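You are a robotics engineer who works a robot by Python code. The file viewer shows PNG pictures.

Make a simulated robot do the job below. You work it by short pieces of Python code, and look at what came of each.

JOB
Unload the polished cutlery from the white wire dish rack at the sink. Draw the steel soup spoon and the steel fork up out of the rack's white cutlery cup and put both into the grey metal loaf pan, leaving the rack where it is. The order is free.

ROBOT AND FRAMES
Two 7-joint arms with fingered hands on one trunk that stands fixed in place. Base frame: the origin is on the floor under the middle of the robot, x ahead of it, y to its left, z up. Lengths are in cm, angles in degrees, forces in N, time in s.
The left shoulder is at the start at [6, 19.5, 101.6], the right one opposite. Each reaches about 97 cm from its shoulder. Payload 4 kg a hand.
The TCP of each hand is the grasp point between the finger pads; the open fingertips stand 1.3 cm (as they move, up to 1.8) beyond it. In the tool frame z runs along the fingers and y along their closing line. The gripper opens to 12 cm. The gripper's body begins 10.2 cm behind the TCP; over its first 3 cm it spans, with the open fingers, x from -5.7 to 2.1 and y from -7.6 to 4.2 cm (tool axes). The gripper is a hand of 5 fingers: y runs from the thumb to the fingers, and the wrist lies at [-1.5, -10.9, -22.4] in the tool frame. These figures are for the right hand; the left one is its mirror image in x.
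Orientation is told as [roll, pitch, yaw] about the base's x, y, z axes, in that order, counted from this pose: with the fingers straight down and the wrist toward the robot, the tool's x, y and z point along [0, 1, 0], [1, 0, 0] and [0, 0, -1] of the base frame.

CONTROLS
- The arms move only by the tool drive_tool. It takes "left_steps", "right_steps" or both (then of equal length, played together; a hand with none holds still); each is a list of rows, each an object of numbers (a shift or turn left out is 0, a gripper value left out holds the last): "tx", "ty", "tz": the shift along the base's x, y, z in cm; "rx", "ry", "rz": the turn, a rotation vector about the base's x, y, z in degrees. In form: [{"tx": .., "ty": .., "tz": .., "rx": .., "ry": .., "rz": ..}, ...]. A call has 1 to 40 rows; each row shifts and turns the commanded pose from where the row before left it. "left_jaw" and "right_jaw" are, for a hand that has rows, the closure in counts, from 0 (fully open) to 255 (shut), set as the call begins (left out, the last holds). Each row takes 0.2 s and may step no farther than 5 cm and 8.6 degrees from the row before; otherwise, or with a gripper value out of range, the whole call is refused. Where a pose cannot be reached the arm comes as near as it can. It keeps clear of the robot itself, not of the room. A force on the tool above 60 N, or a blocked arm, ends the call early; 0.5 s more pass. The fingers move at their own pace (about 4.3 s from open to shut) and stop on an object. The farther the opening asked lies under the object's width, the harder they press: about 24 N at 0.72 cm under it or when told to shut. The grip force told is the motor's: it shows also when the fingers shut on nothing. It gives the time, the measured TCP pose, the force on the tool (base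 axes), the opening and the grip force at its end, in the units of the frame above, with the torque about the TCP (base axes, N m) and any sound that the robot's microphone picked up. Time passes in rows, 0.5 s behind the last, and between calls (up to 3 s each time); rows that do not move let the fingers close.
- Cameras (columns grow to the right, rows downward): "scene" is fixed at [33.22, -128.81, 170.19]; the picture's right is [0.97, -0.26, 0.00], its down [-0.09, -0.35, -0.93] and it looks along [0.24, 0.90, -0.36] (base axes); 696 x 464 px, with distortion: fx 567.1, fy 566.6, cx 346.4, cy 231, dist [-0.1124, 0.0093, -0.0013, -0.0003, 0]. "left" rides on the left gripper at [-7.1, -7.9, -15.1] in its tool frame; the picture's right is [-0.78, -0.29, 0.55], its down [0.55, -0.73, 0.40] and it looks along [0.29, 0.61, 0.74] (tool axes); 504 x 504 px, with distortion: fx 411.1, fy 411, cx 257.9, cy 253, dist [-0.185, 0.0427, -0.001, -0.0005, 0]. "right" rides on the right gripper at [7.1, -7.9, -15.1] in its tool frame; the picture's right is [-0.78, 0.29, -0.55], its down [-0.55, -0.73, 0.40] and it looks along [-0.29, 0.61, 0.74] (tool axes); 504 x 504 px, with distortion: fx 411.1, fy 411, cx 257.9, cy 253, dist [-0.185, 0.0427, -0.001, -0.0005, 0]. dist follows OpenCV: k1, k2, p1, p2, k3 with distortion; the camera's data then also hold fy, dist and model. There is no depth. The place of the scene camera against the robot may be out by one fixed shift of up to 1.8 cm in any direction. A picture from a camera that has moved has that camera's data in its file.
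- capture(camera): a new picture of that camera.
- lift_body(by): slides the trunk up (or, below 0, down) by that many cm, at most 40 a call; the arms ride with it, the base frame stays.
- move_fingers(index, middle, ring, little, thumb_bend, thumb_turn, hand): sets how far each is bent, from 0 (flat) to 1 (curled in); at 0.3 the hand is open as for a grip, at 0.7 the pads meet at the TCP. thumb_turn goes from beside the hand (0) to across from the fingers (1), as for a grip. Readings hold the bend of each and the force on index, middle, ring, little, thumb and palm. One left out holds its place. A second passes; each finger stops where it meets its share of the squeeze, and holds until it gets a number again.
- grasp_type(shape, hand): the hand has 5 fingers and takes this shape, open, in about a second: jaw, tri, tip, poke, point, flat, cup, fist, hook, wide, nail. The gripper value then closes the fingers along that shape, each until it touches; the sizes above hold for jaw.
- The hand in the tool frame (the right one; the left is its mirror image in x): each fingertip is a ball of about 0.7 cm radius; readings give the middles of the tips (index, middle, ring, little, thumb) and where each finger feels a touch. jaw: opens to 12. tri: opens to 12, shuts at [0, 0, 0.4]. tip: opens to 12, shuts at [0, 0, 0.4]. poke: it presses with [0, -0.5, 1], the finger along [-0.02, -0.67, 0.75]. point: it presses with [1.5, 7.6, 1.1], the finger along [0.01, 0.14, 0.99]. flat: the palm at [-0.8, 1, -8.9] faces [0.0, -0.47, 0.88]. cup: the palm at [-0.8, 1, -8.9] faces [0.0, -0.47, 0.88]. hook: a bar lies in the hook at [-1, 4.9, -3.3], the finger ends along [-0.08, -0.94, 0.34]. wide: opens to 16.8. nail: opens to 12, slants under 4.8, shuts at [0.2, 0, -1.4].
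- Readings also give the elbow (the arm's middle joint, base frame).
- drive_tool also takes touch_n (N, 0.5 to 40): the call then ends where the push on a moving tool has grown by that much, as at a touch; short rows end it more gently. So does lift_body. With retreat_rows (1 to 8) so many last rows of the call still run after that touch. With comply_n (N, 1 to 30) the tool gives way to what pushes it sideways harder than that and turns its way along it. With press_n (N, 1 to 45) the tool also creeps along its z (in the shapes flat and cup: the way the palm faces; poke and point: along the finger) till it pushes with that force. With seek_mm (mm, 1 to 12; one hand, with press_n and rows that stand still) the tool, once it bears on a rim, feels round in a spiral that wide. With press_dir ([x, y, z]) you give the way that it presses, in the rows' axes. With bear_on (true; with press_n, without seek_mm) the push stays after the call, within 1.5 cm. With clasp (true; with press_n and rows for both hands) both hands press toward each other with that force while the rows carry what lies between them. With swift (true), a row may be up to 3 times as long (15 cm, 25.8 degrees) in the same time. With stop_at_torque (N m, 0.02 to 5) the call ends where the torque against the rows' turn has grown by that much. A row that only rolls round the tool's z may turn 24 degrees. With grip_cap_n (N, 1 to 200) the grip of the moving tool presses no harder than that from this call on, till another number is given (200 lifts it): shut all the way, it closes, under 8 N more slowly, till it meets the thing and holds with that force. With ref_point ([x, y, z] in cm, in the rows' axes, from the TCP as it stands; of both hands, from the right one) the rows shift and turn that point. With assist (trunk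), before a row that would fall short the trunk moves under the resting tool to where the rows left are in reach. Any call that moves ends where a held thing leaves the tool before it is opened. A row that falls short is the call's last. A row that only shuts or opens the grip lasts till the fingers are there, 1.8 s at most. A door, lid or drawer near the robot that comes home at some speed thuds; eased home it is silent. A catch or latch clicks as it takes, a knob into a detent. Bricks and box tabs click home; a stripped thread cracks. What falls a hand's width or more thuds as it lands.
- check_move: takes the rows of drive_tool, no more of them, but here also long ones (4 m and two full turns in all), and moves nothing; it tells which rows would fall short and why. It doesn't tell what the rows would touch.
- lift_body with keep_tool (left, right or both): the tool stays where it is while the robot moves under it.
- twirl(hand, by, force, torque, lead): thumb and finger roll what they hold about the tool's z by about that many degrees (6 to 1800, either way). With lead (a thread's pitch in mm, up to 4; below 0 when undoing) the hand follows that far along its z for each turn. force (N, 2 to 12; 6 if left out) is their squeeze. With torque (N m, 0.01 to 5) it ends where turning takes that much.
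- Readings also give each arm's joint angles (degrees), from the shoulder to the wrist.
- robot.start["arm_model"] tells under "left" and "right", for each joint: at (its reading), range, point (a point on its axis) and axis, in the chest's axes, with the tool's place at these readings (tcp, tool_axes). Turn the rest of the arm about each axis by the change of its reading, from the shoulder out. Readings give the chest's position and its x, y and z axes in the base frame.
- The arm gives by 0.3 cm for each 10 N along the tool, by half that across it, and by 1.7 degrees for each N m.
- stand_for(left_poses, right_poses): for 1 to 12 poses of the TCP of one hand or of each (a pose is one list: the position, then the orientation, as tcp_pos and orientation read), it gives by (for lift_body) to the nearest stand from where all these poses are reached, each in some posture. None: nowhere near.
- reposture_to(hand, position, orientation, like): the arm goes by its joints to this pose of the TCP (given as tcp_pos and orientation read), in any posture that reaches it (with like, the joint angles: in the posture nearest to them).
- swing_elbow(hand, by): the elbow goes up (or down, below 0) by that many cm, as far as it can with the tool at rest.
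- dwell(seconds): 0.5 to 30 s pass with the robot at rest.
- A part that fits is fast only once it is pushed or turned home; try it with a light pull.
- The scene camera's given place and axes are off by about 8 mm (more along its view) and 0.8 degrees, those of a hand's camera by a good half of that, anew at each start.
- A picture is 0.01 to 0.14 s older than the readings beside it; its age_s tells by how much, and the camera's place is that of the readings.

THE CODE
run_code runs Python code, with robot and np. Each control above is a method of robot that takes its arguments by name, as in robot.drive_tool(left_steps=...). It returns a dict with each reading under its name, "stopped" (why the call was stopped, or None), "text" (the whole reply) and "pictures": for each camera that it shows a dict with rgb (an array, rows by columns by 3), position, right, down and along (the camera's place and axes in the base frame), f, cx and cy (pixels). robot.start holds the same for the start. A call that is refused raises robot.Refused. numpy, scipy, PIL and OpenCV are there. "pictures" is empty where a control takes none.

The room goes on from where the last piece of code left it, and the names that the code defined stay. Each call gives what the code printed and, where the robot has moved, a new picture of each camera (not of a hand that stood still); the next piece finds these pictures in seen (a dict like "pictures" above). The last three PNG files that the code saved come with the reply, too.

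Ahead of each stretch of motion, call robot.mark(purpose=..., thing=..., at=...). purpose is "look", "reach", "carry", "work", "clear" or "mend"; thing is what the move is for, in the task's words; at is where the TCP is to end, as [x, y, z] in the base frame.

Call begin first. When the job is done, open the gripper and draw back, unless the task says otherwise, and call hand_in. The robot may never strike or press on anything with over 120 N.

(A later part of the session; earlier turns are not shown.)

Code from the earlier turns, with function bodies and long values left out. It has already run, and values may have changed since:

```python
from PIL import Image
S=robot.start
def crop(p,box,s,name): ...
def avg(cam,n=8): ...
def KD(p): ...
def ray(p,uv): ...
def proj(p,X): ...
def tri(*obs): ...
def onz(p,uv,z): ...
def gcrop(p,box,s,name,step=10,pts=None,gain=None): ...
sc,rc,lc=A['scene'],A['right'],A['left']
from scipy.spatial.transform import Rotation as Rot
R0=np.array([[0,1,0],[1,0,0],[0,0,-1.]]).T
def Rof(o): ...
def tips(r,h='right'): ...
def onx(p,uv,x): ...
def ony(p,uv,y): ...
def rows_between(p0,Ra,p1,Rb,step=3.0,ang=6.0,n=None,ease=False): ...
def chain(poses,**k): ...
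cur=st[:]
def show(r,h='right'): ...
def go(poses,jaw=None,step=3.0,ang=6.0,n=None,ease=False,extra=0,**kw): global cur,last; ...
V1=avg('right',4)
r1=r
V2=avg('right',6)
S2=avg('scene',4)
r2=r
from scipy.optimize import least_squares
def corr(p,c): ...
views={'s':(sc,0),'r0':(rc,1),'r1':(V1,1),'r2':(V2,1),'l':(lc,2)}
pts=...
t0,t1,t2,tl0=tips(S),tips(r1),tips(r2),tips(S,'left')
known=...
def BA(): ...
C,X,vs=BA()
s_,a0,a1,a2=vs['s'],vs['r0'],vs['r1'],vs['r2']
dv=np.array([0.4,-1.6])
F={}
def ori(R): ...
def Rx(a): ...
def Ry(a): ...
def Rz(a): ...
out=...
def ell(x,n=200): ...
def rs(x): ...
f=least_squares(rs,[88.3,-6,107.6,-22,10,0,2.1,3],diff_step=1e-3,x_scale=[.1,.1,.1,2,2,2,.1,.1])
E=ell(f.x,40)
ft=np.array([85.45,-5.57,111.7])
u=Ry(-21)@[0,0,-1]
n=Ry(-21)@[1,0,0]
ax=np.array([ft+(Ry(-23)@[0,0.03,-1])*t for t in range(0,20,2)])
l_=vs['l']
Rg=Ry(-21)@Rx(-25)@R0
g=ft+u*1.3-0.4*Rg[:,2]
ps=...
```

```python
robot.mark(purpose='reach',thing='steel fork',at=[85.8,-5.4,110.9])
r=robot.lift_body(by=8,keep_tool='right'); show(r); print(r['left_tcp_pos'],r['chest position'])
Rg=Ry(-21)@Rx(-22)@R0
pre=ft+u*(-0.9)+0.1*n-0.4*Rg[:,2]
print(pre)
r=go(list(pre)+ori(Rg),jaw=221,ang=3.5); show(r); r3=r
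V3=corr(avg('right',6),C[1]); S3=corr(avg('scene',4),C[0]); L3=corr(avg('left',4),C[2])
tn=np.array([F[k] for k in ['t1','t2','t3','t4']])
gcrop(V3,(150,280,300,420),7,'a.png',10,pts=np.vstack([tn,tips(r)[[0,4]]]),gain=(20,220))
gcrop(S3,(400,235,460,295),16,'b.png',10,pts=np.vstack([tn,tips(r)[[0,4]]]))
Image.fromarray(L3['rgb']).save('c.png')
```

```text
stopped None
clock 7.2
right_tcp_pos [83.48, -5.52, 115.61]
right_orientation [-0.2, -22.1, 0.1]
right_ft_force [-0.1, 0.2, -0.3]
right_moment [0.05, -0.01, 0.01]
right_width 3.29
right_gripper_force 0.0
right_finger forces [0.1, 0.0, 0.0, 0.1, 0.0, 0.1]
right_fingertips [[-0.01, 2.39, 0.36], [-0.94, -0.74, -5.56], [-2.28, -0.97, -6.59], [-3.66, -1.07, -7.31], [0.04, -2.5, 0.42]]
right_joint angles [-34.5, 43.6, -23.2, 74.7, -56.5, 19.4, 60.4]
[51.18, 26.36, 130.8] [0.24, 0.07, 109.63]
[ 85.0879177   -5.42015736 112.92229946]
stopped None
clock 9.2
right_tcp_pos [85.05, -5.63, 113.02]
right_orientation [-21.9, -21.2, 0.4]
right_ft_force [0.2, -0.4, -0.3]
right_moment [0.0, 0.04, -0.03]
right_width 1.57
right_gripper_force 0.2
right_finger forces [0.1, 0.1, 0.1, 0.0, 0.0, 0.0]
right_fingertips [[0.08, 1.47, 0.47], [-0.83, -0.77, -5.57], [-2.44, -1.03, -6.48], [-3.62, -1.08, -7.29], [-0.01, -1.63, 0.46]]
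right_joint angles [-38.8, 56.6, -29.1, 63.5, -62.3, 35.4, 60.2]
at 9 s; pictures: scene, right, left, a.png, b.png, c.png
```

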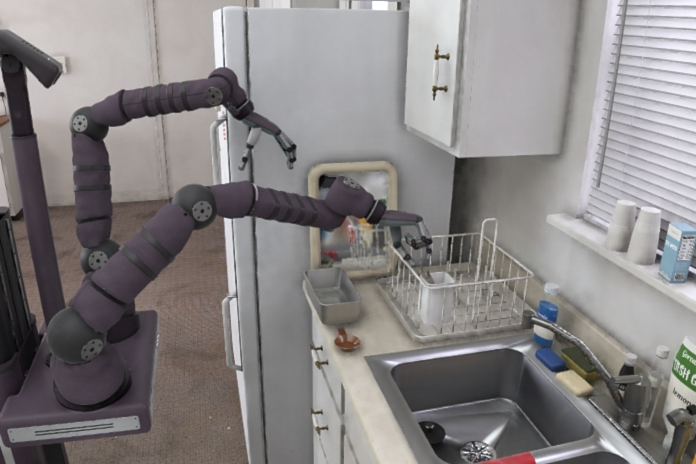

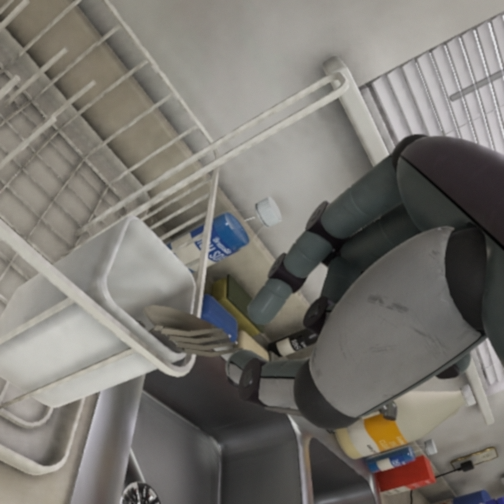

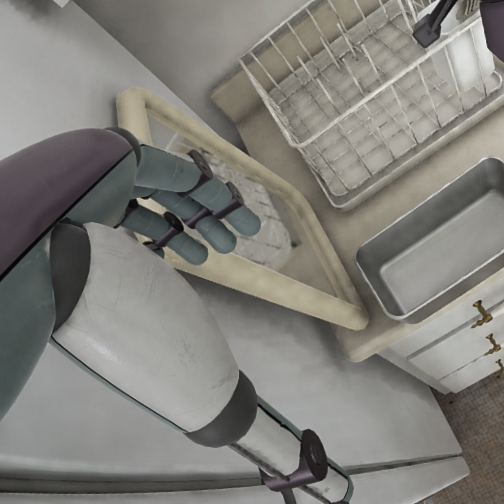

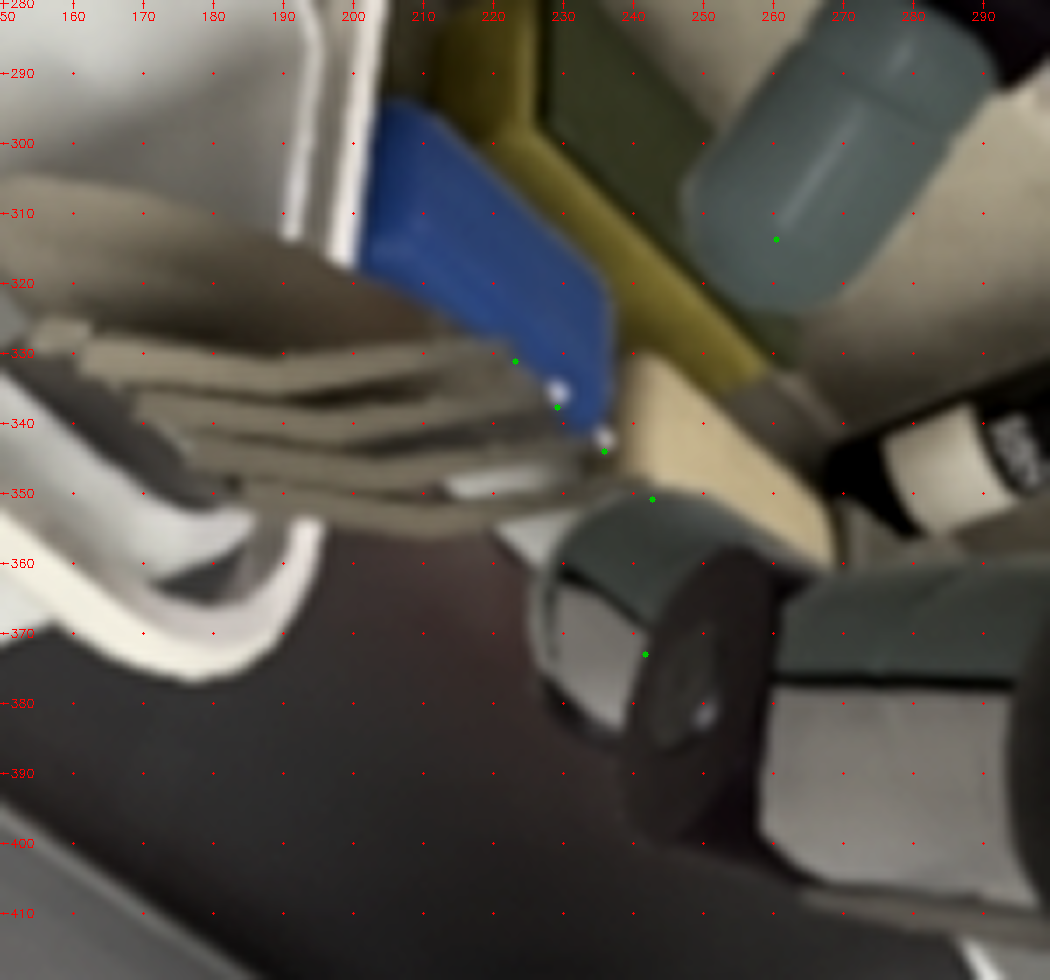

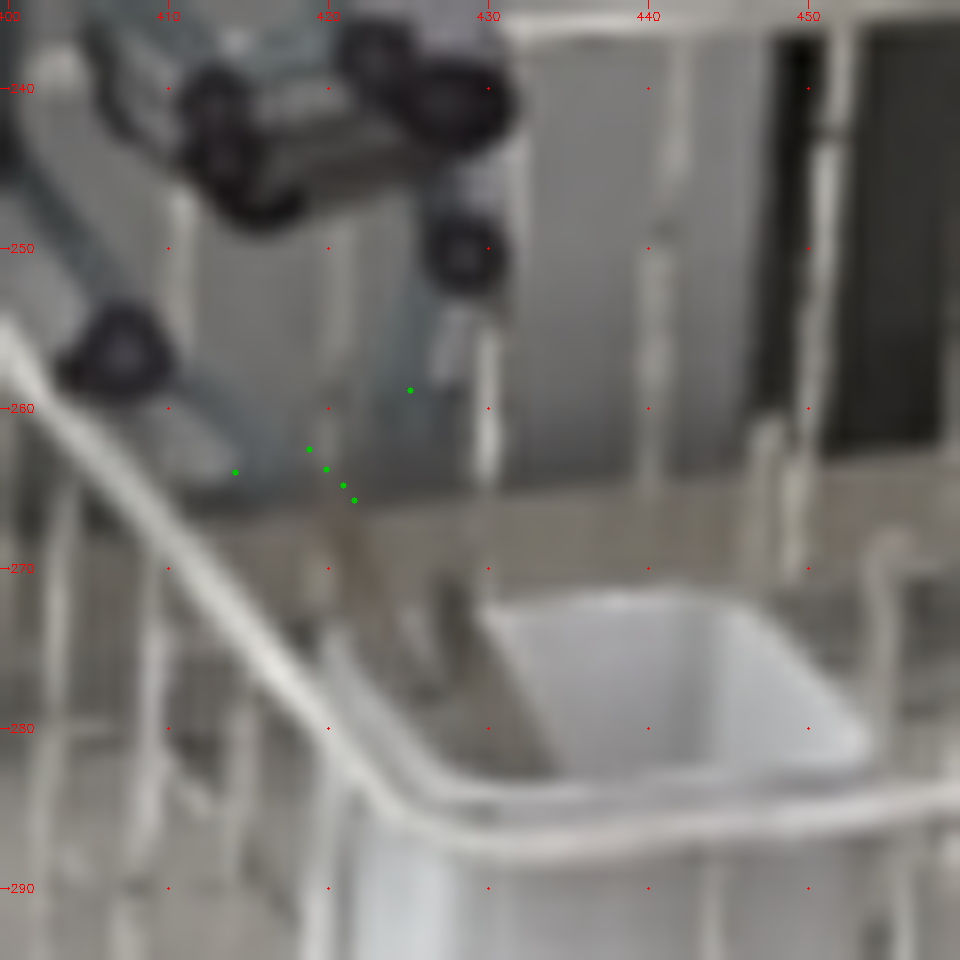

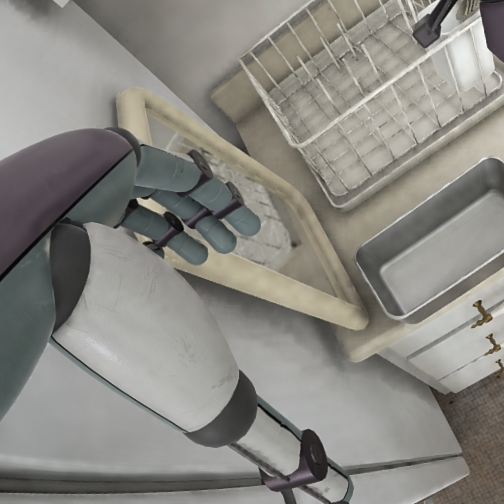

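```python
def meas(r): return list(r['right_tcp_pos'])+list(r['right_orientation'])
for nm,u2,u3 in [('t1',(202.5,339.5),(223,329.5)),('t2',(211,345),(229.5,336)),('t3',(220,350),(236.3,342.3)),('bend1',(181,352.5),(190,333.3)),('bend2',(190.5,357.5),(197,340.5)),('bend4',(208,367),(212,354))]:
    q,e=tri((a2,u2),(V3,u3));print(nm,q,e,((q-ft)@u).round(2),((q-ft)@n).round(2))
cur=meas(r3)
Rg=Ry(-17)@Rx(-22)@R0
g=ft+u*1.2+np.array([0,0.08,0])-0.0*n-0.45*Rg[:,2];print(g)
r=go(list(g)+ori(Rg),jaw=226,step=0.55,touch_n=3); show(r); r4=r; print(r['text'])
V4=corr(avg('right',4),C[1]); S4=corr(avg('scene',4),C[0])
gcrop(V4,(150,280,300,420),7,'a.png',10,pts=np.vstack([tn,tips(r)[[0,4]],E[::2]]),gain=(20,220))
gcrop(S4,(400,235,460,295),16,'b.png',10,pts=np.vstack([tn,tips(r)[[0,4]]]))
```

```text
t1 [ 85.49  -4.71 111.72] [0.02, 0.02] -0.0 0.04
t2 [ 85.52  -5.28 111.68] [0.03, 0.03] 0.04 0.06
t3 [ 85.56  -5.88 111.65] [0.03, 0.03] 0.09 0.08
bend1 [ 85.7   -4.4  109.98] [0.12, 0.12] 1.7 -0.38
bend2 [ 85.8   -5.06 109.88] [0.1, 0.1] 1.82 -0.33
bend4 [ 85.73  -6.22 109.95] [0.08, 0.08] 1.73 -0.37
[ 85.75805449  -5.32142703 110.97870514]
stopped None
clock 10.6
right_tcp_pos [85.82, -5.18, 110.91]
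right_orientation [-22.3, -16.8, -0.1]
right_ft_force [0.5, -0.1, 0.6]
right_moment [0.01, -0.01, 0.03]
right_width 1.45
right_gripper_force 0.1
right_finger forces [0.8, 0.0, 0.0, 0.1, 0.0, 0.0]
right_fingertips [[-0.01, 1.48, 0.38], [-0.83, -0.77, -5.57], [-2.42, -1.03, -6.52], [-3.62, -1.08, -7.29], [-0.09, -1.53, 0.39]]
right_joint angles [-34.1, 60.9, -22.3, 54.1, -58.0, 41.9, 51.3]
clock: 10.6
left_tcp_pos: [51.19, 26.39, 130.83]
left_orientation: [0.0, 0.1, 0.0]
left_ft_force: [-0.5, 0.3, 1.0]
left_moment: [0.0, 0.03, -0.03]
left_width: 11.97
left_gripper_force: 0.1
left_shape: jaw
left_bend: [0.3, 0.3, 0.3, 0.3, 0.3, 0.97]
left_finger forces: [0.0, 0.0, 0.0, 0.0, 0.1, 0.0]
left_fingertips: [[-0.63, 6.75, 0.5], [1.21, 6.61, 0.47], [2.77, 6.77, 0.02], [4.27, 6.94, -1.79], [-0.02, -6.75, 0.17]]
left_joint angles: [-3.1, -7.4, 15.9, 94.8, -28.6, 63.3, 19.0]
left_elbow: [4.84, 30.75, 143.19]
right_tcp_pos: [85.82, -5.18, 110.91]
right_orientation: [-22.3, -16.8, -0.1]
right_ft_force: [0.5, -0.1, 0.6]
right_moment: [0.01, -0.01, 0.03]
right_width: 1.45
right_gripper_force: 0.1
right_shape: tip
right_bend: [0.65, 0.93, 0.95, 0.96, 0.66, 1.0]
right_finger forces: [0.8, 0.0, 0.0, 0.1, 0.0, 0.0]
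right_fingertips: [[-0.01, 1.48, 0.38], [-0.83, -0.77, -5.57], [-2.42, -1.03, -6.52], [-3.62, -1.08, -7.29], [-0.09, -1.53, 0.39]]
right_touch: [[-0.04, 0.91, 0.62], -, -, -, -]
right_joint angles: [-34.1, 60.9, -22.3, 54.1, -58.0, 41.9, 51.3]
right_elbow: [33.87, -8.63, 128.41]
right joints allow a turn about the tool's z of: [30.0, -40.0]
trunk travel left (down, up): [-51.8, 7.2]
chest position: [0.27, 0.1, 109.62]
chest axes: [[1.0, 0.0, -0.0021], [0.0, 1.0, -0.0009], [0.0021, 0.0009, 1.0]]
at 11 s; pictures: scene, right, a.png, b.png
```

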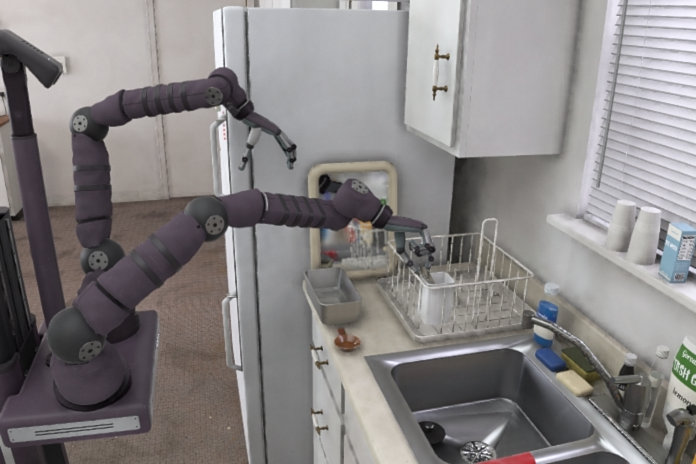

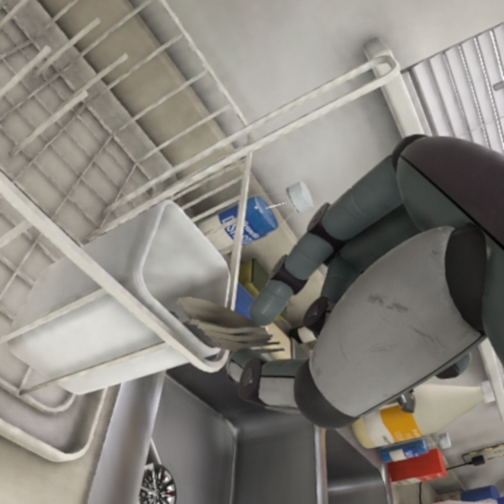

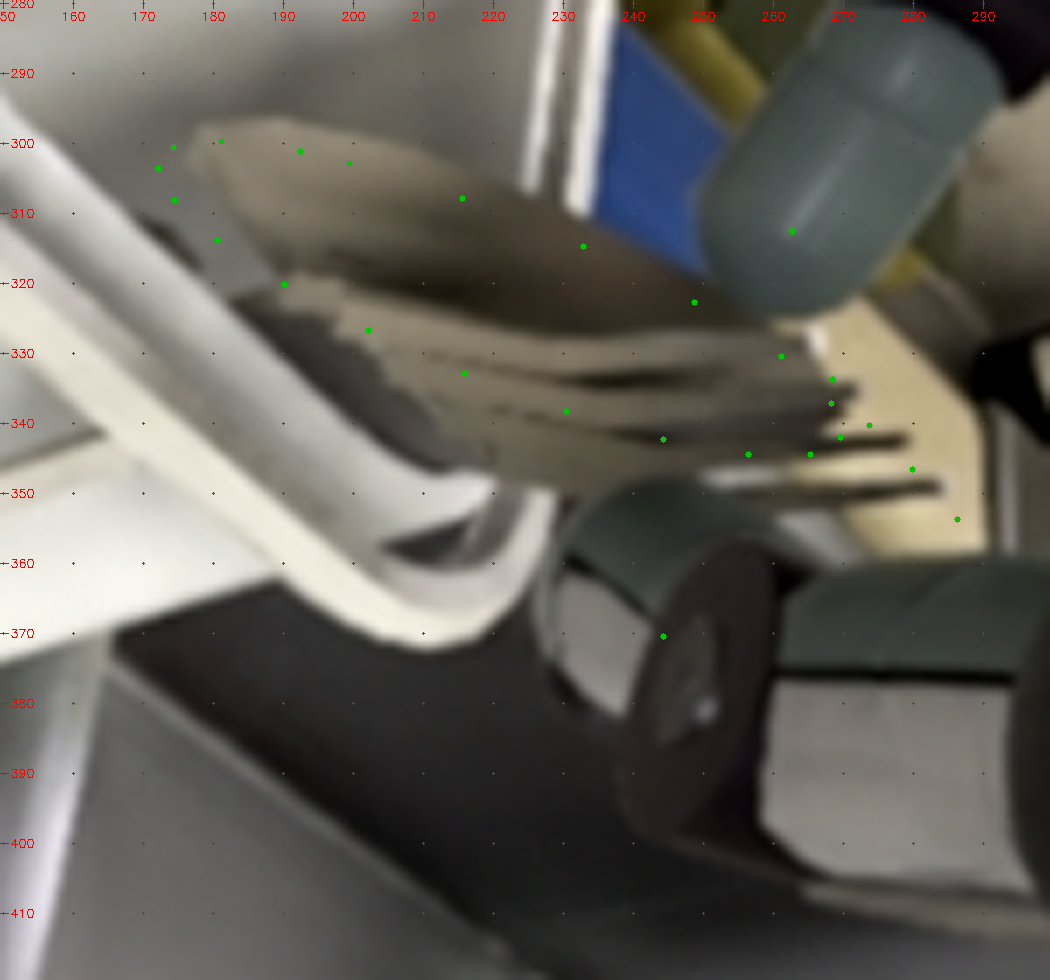

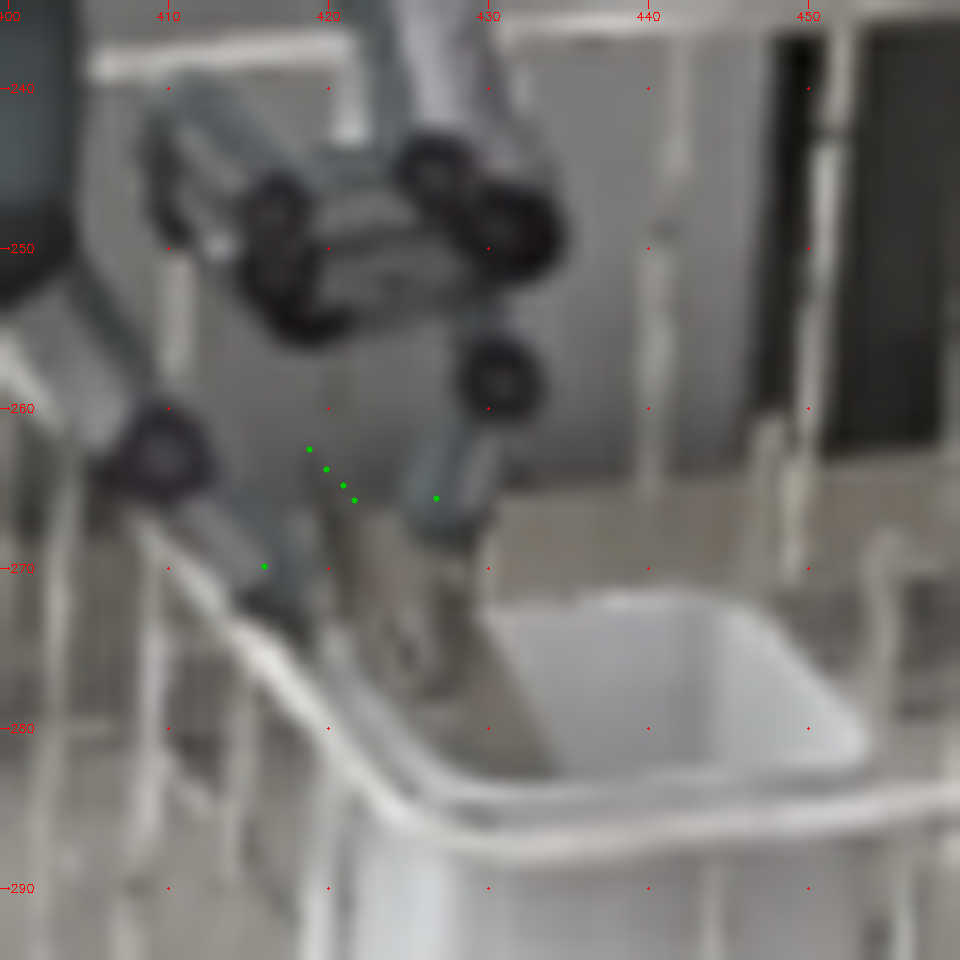

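```python
g2=np.array(cur[:3])-u*0.38+np.array([0,0.2,0])
r=go(list(g2)+ori(Rg),n=1); print(r['right_tcp_pos'],r['right_finger forces'],r.get('right_touch'))
r=go(cur,jaw=255,n=1,grip_cap_n=14); show(r); print(r.get('right_touch')); r5=r
V5=corr(avg('right',4),C[1]); S5=corr(avg('scene',4),C[0])
gcrop(V5,(150,280,300,420),7,'a.png',10,pts=np.vstack([tn,tips(r)[[0,4]]]),gain=(20,220))
gcrop(S5,(400,235,460,295),16,'b.png',10,pts=np.vstack([tn,tips(r)[[0,4]]]))
```

```text
[85.66, -5.03, 111.2] [0.7, 0.1, 0.0, 0.0, 0.0, 0.1] [[0.04, 0.91, 0.73], None, None, None, None]
stopped None
clock 16.5
right_tcp_pos [85.59, -4.82, 111.47]
right_orientation [-22.4, -17.1, 0.0]
right_ft_force [-0.6, 0.5, 2.8]
right_moment [-0.01, -0.16, 0.07]
right_width 0.94
right_gripper_force 13.9
right_finger forces [13.8, 0.0, 0.0, 0.0, 11.4, 0.1]
right_fingertips [[0.03, 1.0, 0.32], [-0.85, -0.54, -7.1], [-2.45, -0.64, -7.81], [-3.78, -0.73, -8.41], [0.01, -1.04, 0.28]]
right_joint angles [-34.5, 60.7, -22.4, 54.0, -58.0, 42.1, 51.3]
[[-0.31, 0.87, 0.98], None, None, None, [-0.07, -0.55, 0.19]]
at 17 s; pictures: scene, right, a.png, b.png
```

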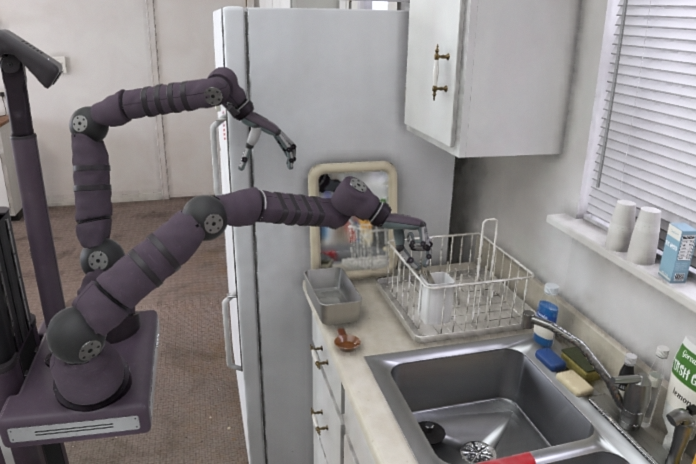

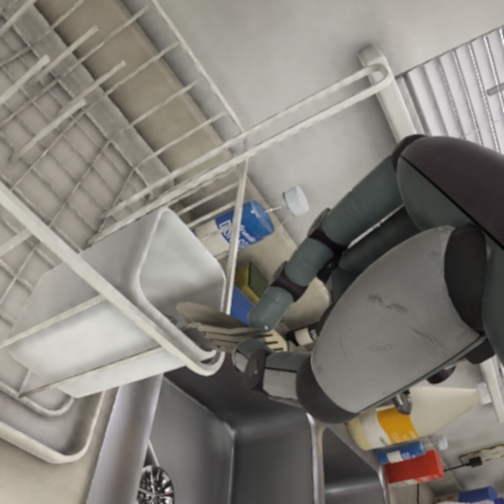

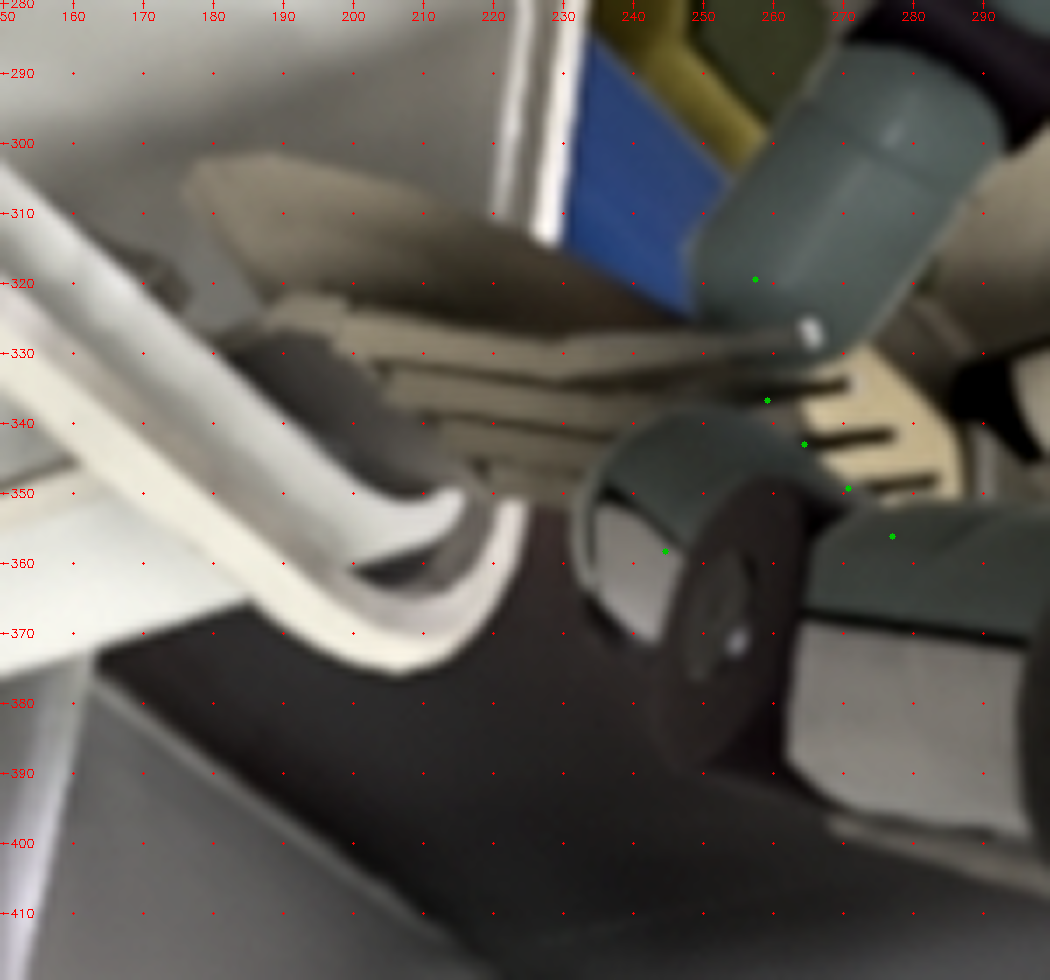

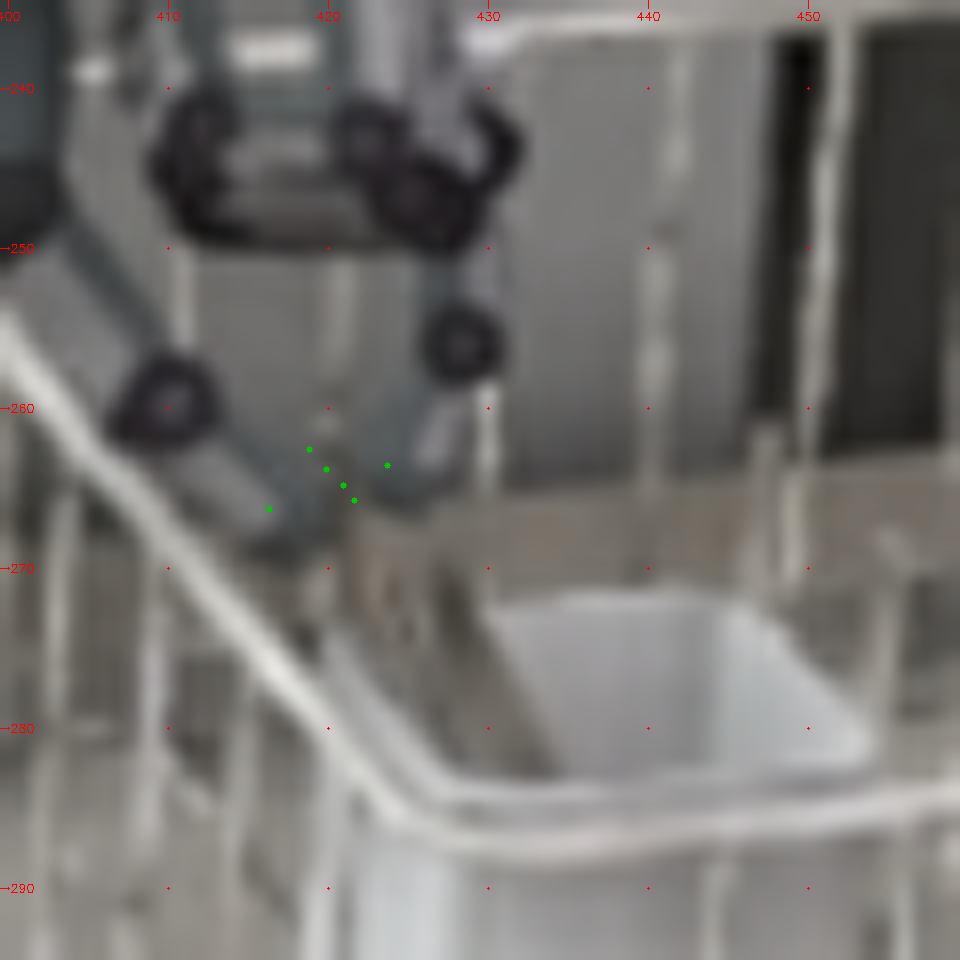

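```python
def tool2base(r,p): return np.array(r['right_tcp_pos'])+Rof(r['right_orientation'])@np.array(p)
c4=tool2base(r4,r4['right_touch'][0]);c5=tool2base(r5,r5['right_touch'][0]);print(c4,c5,tool2base(r5,r5['right_touch'][4]))
cups=np.array([X[k] for k in ['cup+-','cup-+','cup++','cup--','rack--']])
gcrop(V3,(125,290,250,380),9,'a.png',10,pts=np.vstack([E[::2],c4,c5]),gain=(20,180))
gcrop(V5,(120,190,300,390),5,'b.png',10,pts=np.vstack([cups,c5]),gain=(20,220))
gcrop(V4,(165,285,295,365),9,'c.png',10,pts=np.vstack([c4]),gain=(20,180))
```

```text
[ 86.85209429  -5.45407297 110.63840216] [ 86.65322115  -5.48005824 110.9727235 ] [ 85.10812256  -4.95712159 111.16587535]
at 17 s; pictures: a.png, b.png, c.png
```

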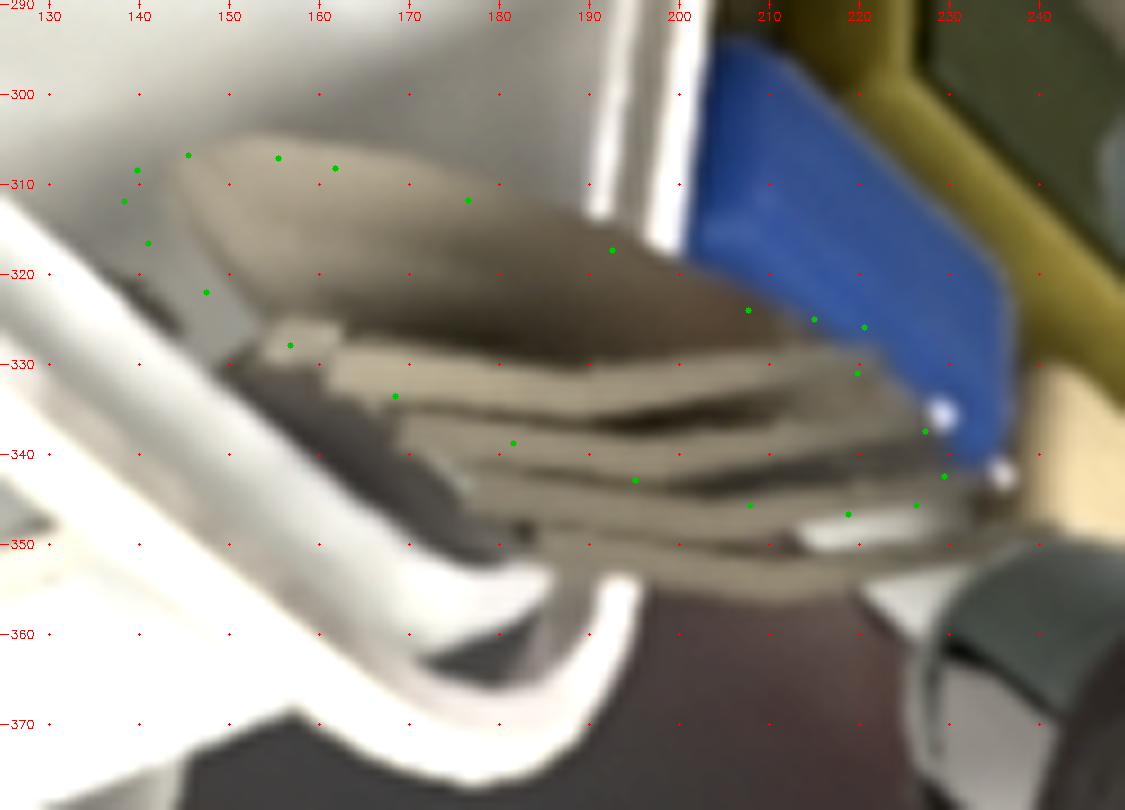

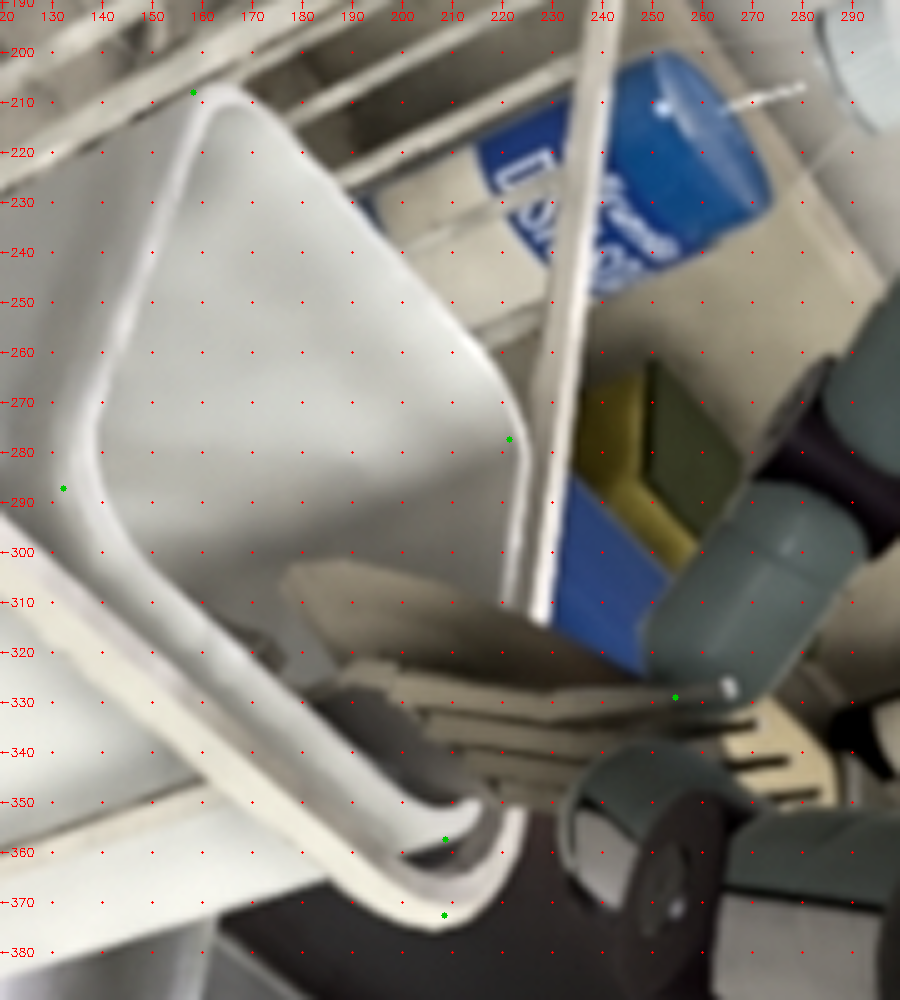

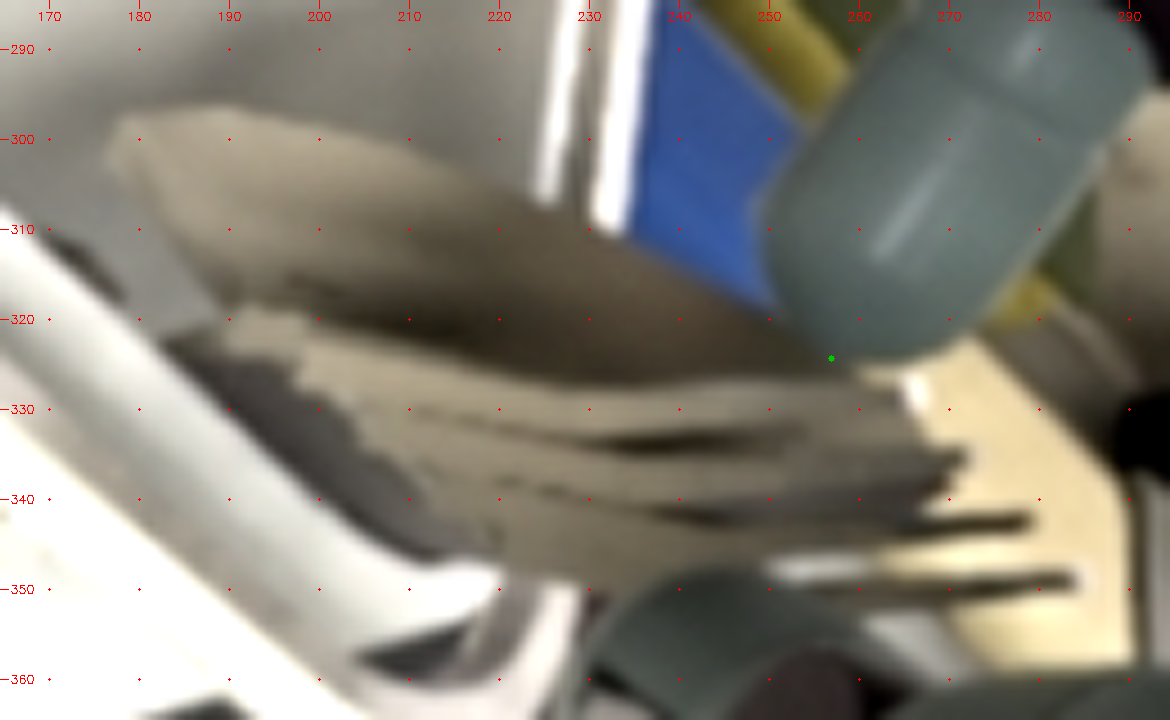

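```python
vs['r3']=V3
out['r3']=np.array([(150,321),(146,315.5),(143,310),(145,306),(152,304.3),(160,305),(170,307),(180,310.3),(200,318.5),(210,324),(222,331),(231,341)])+[-.3,1.5]
out['s']=[(429.5,272.8),(432,277.5),(434.3,282.5)]
def ell(x,n=200):
    t=np.linspace(0,2*np.pi,n);R=Ry(x[3])@Rx(x[4])@Rz(x[5])
    return x[:3]+np.c_[0*t,x[6]*np.cos(t)*(1-x[8]*np.sin(t)),x[7]*np.sin(t)]@R.T
def rs(x):
    E=ell(x,3000);o=[]
    for k,uu in out.items():
        q=proj(vs[k],E);o+=[np.min(np.linalg.norm(q-np.array(a),axis=1)) for a in uu]
    return np.r_[o,(x[6]-2.0)/.3,(x[7]-3)/.5,(x[3]+22)/10,x[4]/15,x[5]/20,x[8]/.15]
best=None
for z0 in (107.6,108.5,109.2):
    x0=np.array([88.3-(z0-107.6)*.6,-5.8,z0,-25,8,2,2.0,3,0.05])
    sc_=np.array([.1,.1,.1,2,2,2,.1,.1,.05])
    f=least_squares(lambda y:rs(x0+(y-1)*sc_),np.ones(9),diff_step=2e-2);x=x0+(f.x-1)*sc_
    print(x.round(2),f.cost)
    if best is None or f.cost<best[0]:best=(f.cost,x)
E=ell(best[1],40)
print(np.c_[E[:20],(E[:20]-ft)@u,(E[:20]-ft)@n].round(2))
gcrop(V3,(125,290,250,380),8,'a.png',10,pts=E,gain=(20,180))
gcrop(s_,(412,255,442,290),24,'b.png',5,pts=E,gain=(60,190))
```

```text
[ 8.8250e+01 -6.0200e+00  1.0803e+02 -2.7610e+01  1.8910e+01 -1.3600e+00
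  1.8200e+00  2.9200e+00  3.0000e-02] 5.502411601967113
[ 8.8240e+01 -6.0100e+00  1.0804e+02 -2.7610e+01  1.9100e+01 -1.4200e+00
  1.8200e+00  2.9100e+00  2.0000e-02] 5.501079292488439
[ 8.8240e+01 -6.0200e+00  1.0803e+02 -2.7560e+01  1.8980e+01 -1.2600e+00
  1.8200e+00  2.9100e+00  3.0000e-02] 5.506949419027219
[[ 88.    -4.3  108.58   3.82   1.27]
 [ 87.8   -4.48 108.97   3.39   1.22]
 [ 87.61  -4.7  109.32   2.99   1.17]
 [ 87.44  -4.95 109.65   2.63   1.12]
 [ 87.29  -5.23 109.93   2.31   1.08]
 [ 87.16  -5.53 110.17   2.04   1.04]
 [ 87.06  -5.84 110.35   1.84   1.02]
 [ 86.99  -6.16 110.47   1.7    0.99]
 [ 86.95  -6.46 110.53   1.63   0.98]
 [ 86.94  -6.76 110.52   1.63   0.97]
 [ 86.97  -7.03 110.45   1.71   0.97]
 [ 87.03  -7.28 110.32   1.86   0.98]
 [ 87.13  -7.5  110.13   2.07   1.  ]
 [ 87.25  -7.68 109.88   2.34   1.03]
 [ 87.39  -7.82 109.59   2.67   1.06]
 [ 87.56  -7.91 109.25   3.04   1.1 ]
 [ 87.75  -7.95 108.88   3.45   1.14]
 [ 87.95  -7.95 108.49   3.89   1.19]
 [ 88.16  -7.9  108.09   4.34   1.24]
 [ 88.37  -7.8  107.69   4.79   1.29]]
at 17 s; pictures: a.png, b.png
```

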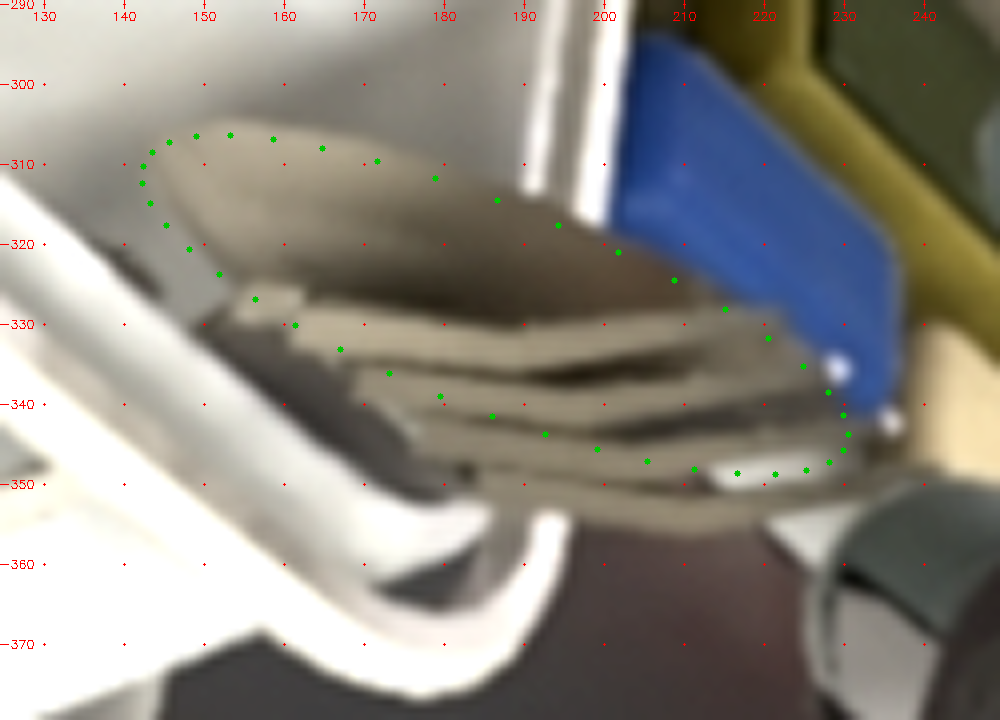

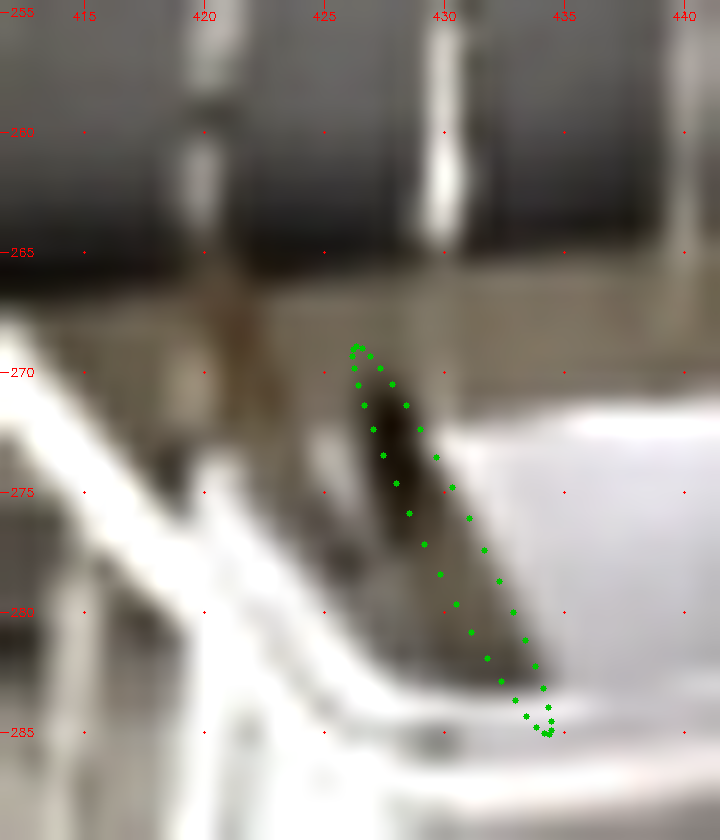

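```python
Rg=Ry(-27)@Rx(-40)@R0
g=np.array([87.0,-5.8,108.96])-0.4*Rg[:,2];print(g)
up=np.array([-np.sin(np.radians(25)),0,np.cos(np.radians(25))])
ps=[meas(r5),list(g)+ori(Rg),list(g+17*up)+ori(Rg),[67,8,115,0,0,0],[67,9,104,10,0,0],[67,7.5,95,0,0,0]]
chk=robot.check_move(right_steps=chain(ps,n=2))['text'];print(chk)
if chk.startswith('every'):
    robot.mark(purpose='mend',thing='steel fork and steel soup spoon',at=[float(a) for a in g])
    r=go(cur,jaw=191,n=1); show(r)
    cur=meas(r)
    robot.mark(purpose='reach',thing='steel fork and steel soup spoon',at=[float(a) for a in g])
    r=go(list(g)+ori(Rg),ang=3.5,touch_n=3); show(r); print(r.get('right_touch')); r6=r
    V6=corr(avg('right',4),C[1]); S6=corr(avg('scene',4),C[0])
    gcrop(V6,(170,270,340,420),6,'a.png',10,pts=np.vstack([tn,tips(r)[[0,4]],E[::2]]),gain=(20,220))
    gcrop(S6,(400,235,460,295),16,'b.png',10,pts=np.vstack([tn,tips(r)[[0,4]]]))
```

```text
[ 86.86088924  -5.54288496 109.23302024]
every row is in reach
right fingertips at the last pose, as now bent (base frame): [[68.1, 7.3, 94.5], [66.6, 6.5, 101.9], [66.5, 4.9, 102.7], [66.4, 3.5, 103.3], [66.1, 7.3, 94.7]]
stopped None
clock 20.9
right_tcp_pos [85.61, -4.9, 111.22]
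right_orientation [-22.4, -16.8, -0.1]
right_ft_force [-0.6, -0.2, -0.1]
right_moment [0.0, 0.02, -0.02]
right_width 2.97
right_gripper_force 0.1
right_finger forces [0.1, 0.0, 0.1, 0.0, 0.0, 0.0]
right_fingertips [[0.03, 2.27, 0.48], [-0.91, -0.68, -5.73], [-2.39, -0.96, -6.61], [-3.67, -1.1, -7.43], [0.04, -2.3, 0.44]]
right_joint angles [-34.3, 60.7, -22.1, 53.9, -57.9, 42.3, 51.1]
stopped None
clock 22.7
right_tcp_pos [86.82, -5.65, 109.45]
right_orientation [-39.4, -27.0, -0.2]
right_ft_force [0.0, -1.3, 0.6]
right_moment [0.0, -0.03, -0.01]
right_width 2.97
right_gripper_force 0.1
right_finger forces [0.1, 0.1, 0.0, 0.0, 0.1, 0.0]
right_fingertips [[0.03, 2.27, 0.48], [-0.97, -0.73, -5.59], [-2.39, -0.96, -6.61], [-3.66, -1.05, -7.3], [0.04, -2.3, 0.44]]
right_joint angles [-40.4, 71.4, -38.2, 55.0, -70.0, 44.7, 68.9]
None
at 23 s; pictures: scene, right, a.png, b.png
```

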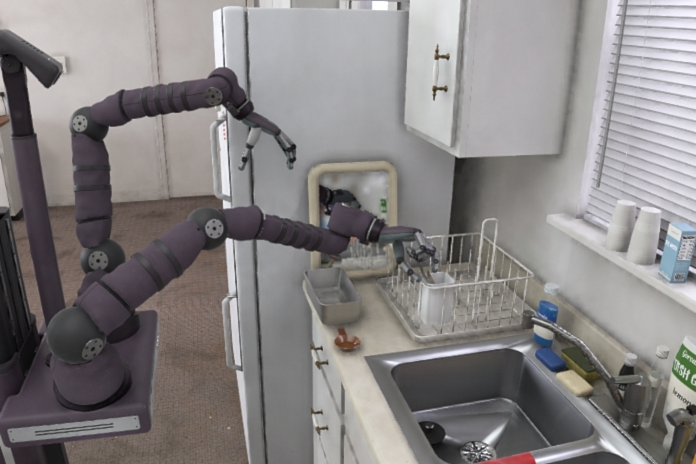

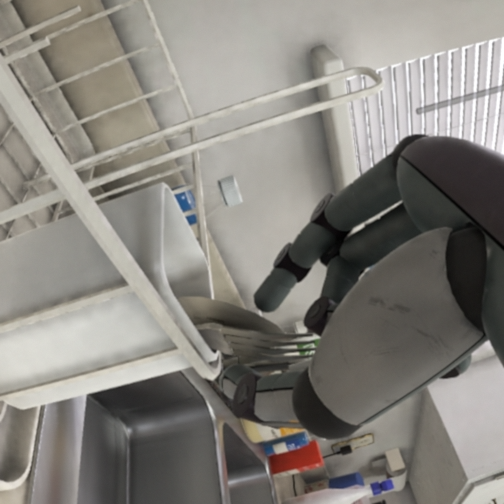

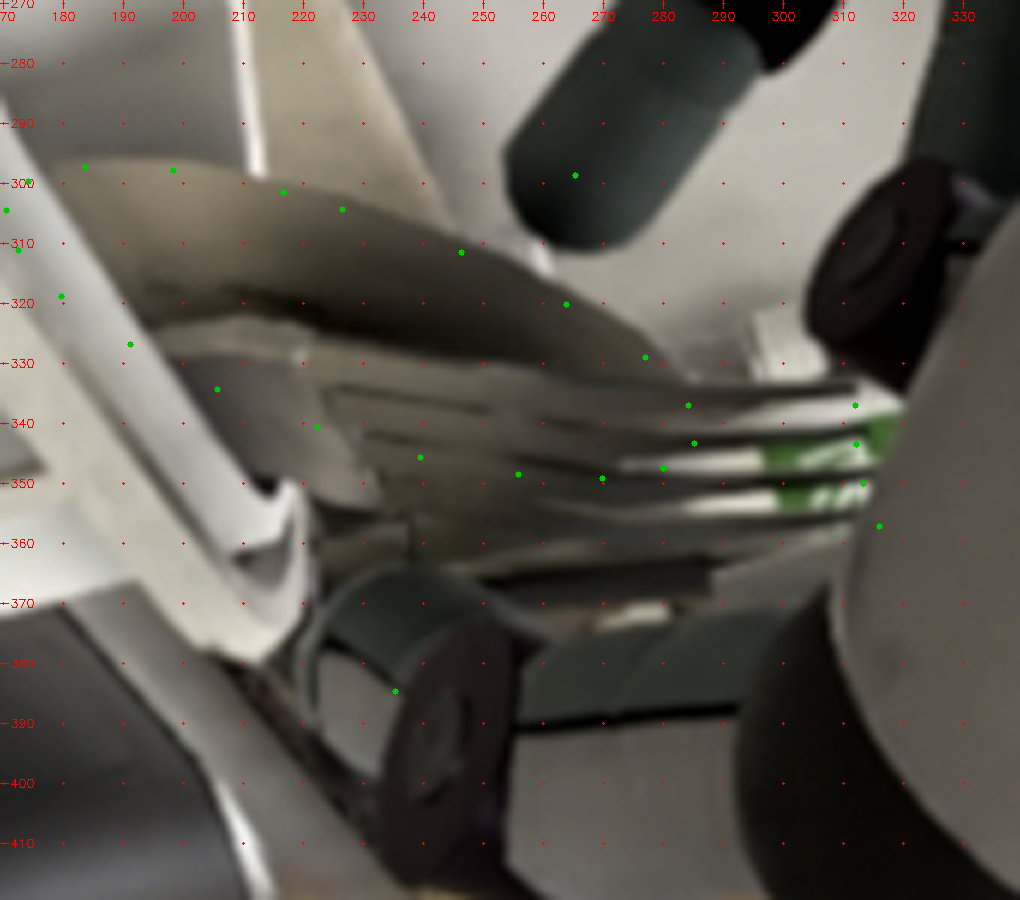

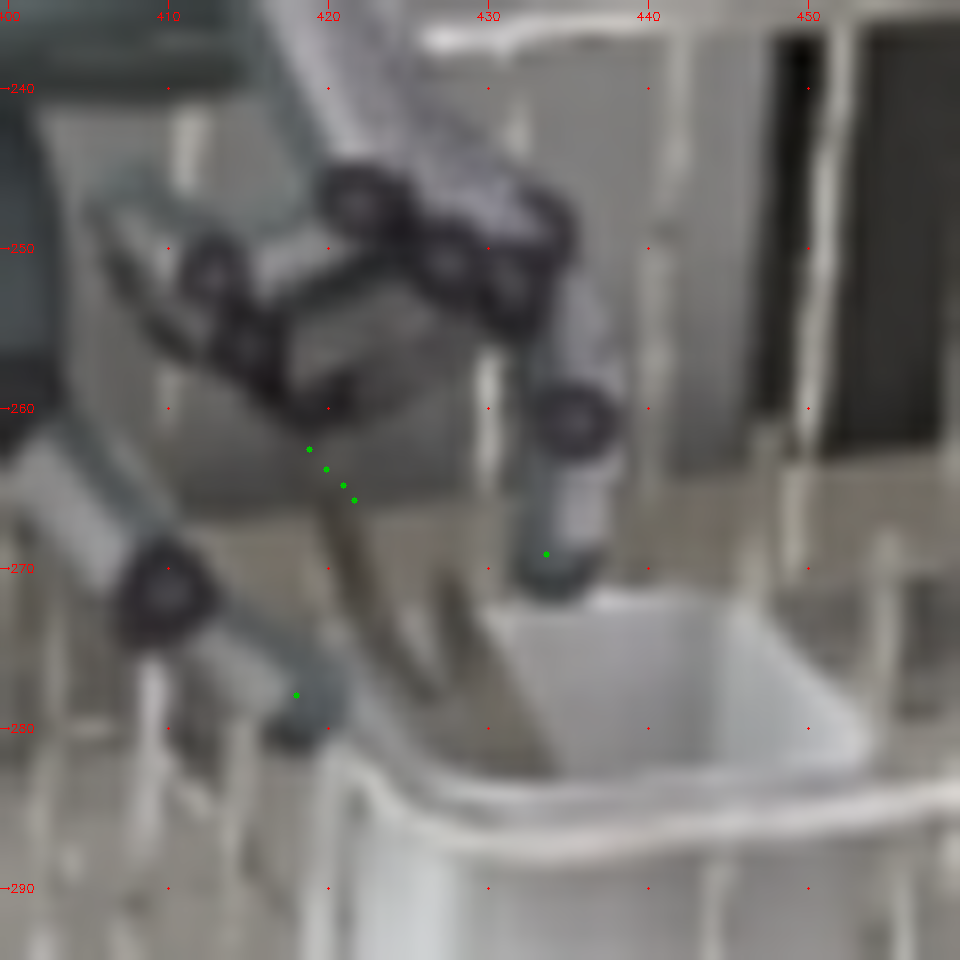

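```python
g2=np.array(cur[:3])+np.array([0.12,0.08,-0.22])
r=go(list(g2)+ori(Rg),jaw=255,n=4,extra=6,grip_cap_n=18); show(r); print(r.get('right_touch')); r7=r
V7=corr(avg('right',4),C[1]); S7=corr(avg('scene',4),C[0])
gcrop(V7,(170,270,340,420),6,'a.png',10,pts=np.vstack([tn,tips(r)[[0,4]],E[::2]]),gain=(20,220))
gcrop(S7,(400,235,460,295),16,'b.png',10,pts=np.vstack([tn,tips(r)[[0,4]]]))
```

```text
stopped None
clock 29.6
right_tcp_pos [86.91, -5.57, 109.39]
right_orientation [-39.5, -27.0, -0.2]
right_ft_force [-2.6, -0.2, 3.6]
right_moment [0.0, 0.03, -0.01]
right_width 0.8
right_gripper_force 17.8
right_finger forces [17.0, 0.1, 0.0, 0.0, 17.2, 0.0]
right_fingertips [[0.01, 0.99, 0.44], [-0.8, -0.54, -7.04], [-2.4, -0.64, -7.76], [-3.87, -0.68, -8.38], [-0.18, -1.12, 0.38]]
right_joint angles [-40.1, 71.8, -38.0, 54.4, -69.8, 44.9, 68.6]
[[-0.06, 0.64, 0.39], None, None, None, [0.01, -0.54, 0.32]]
at 31 s; pictures: scene, right, a.png, b.png
```

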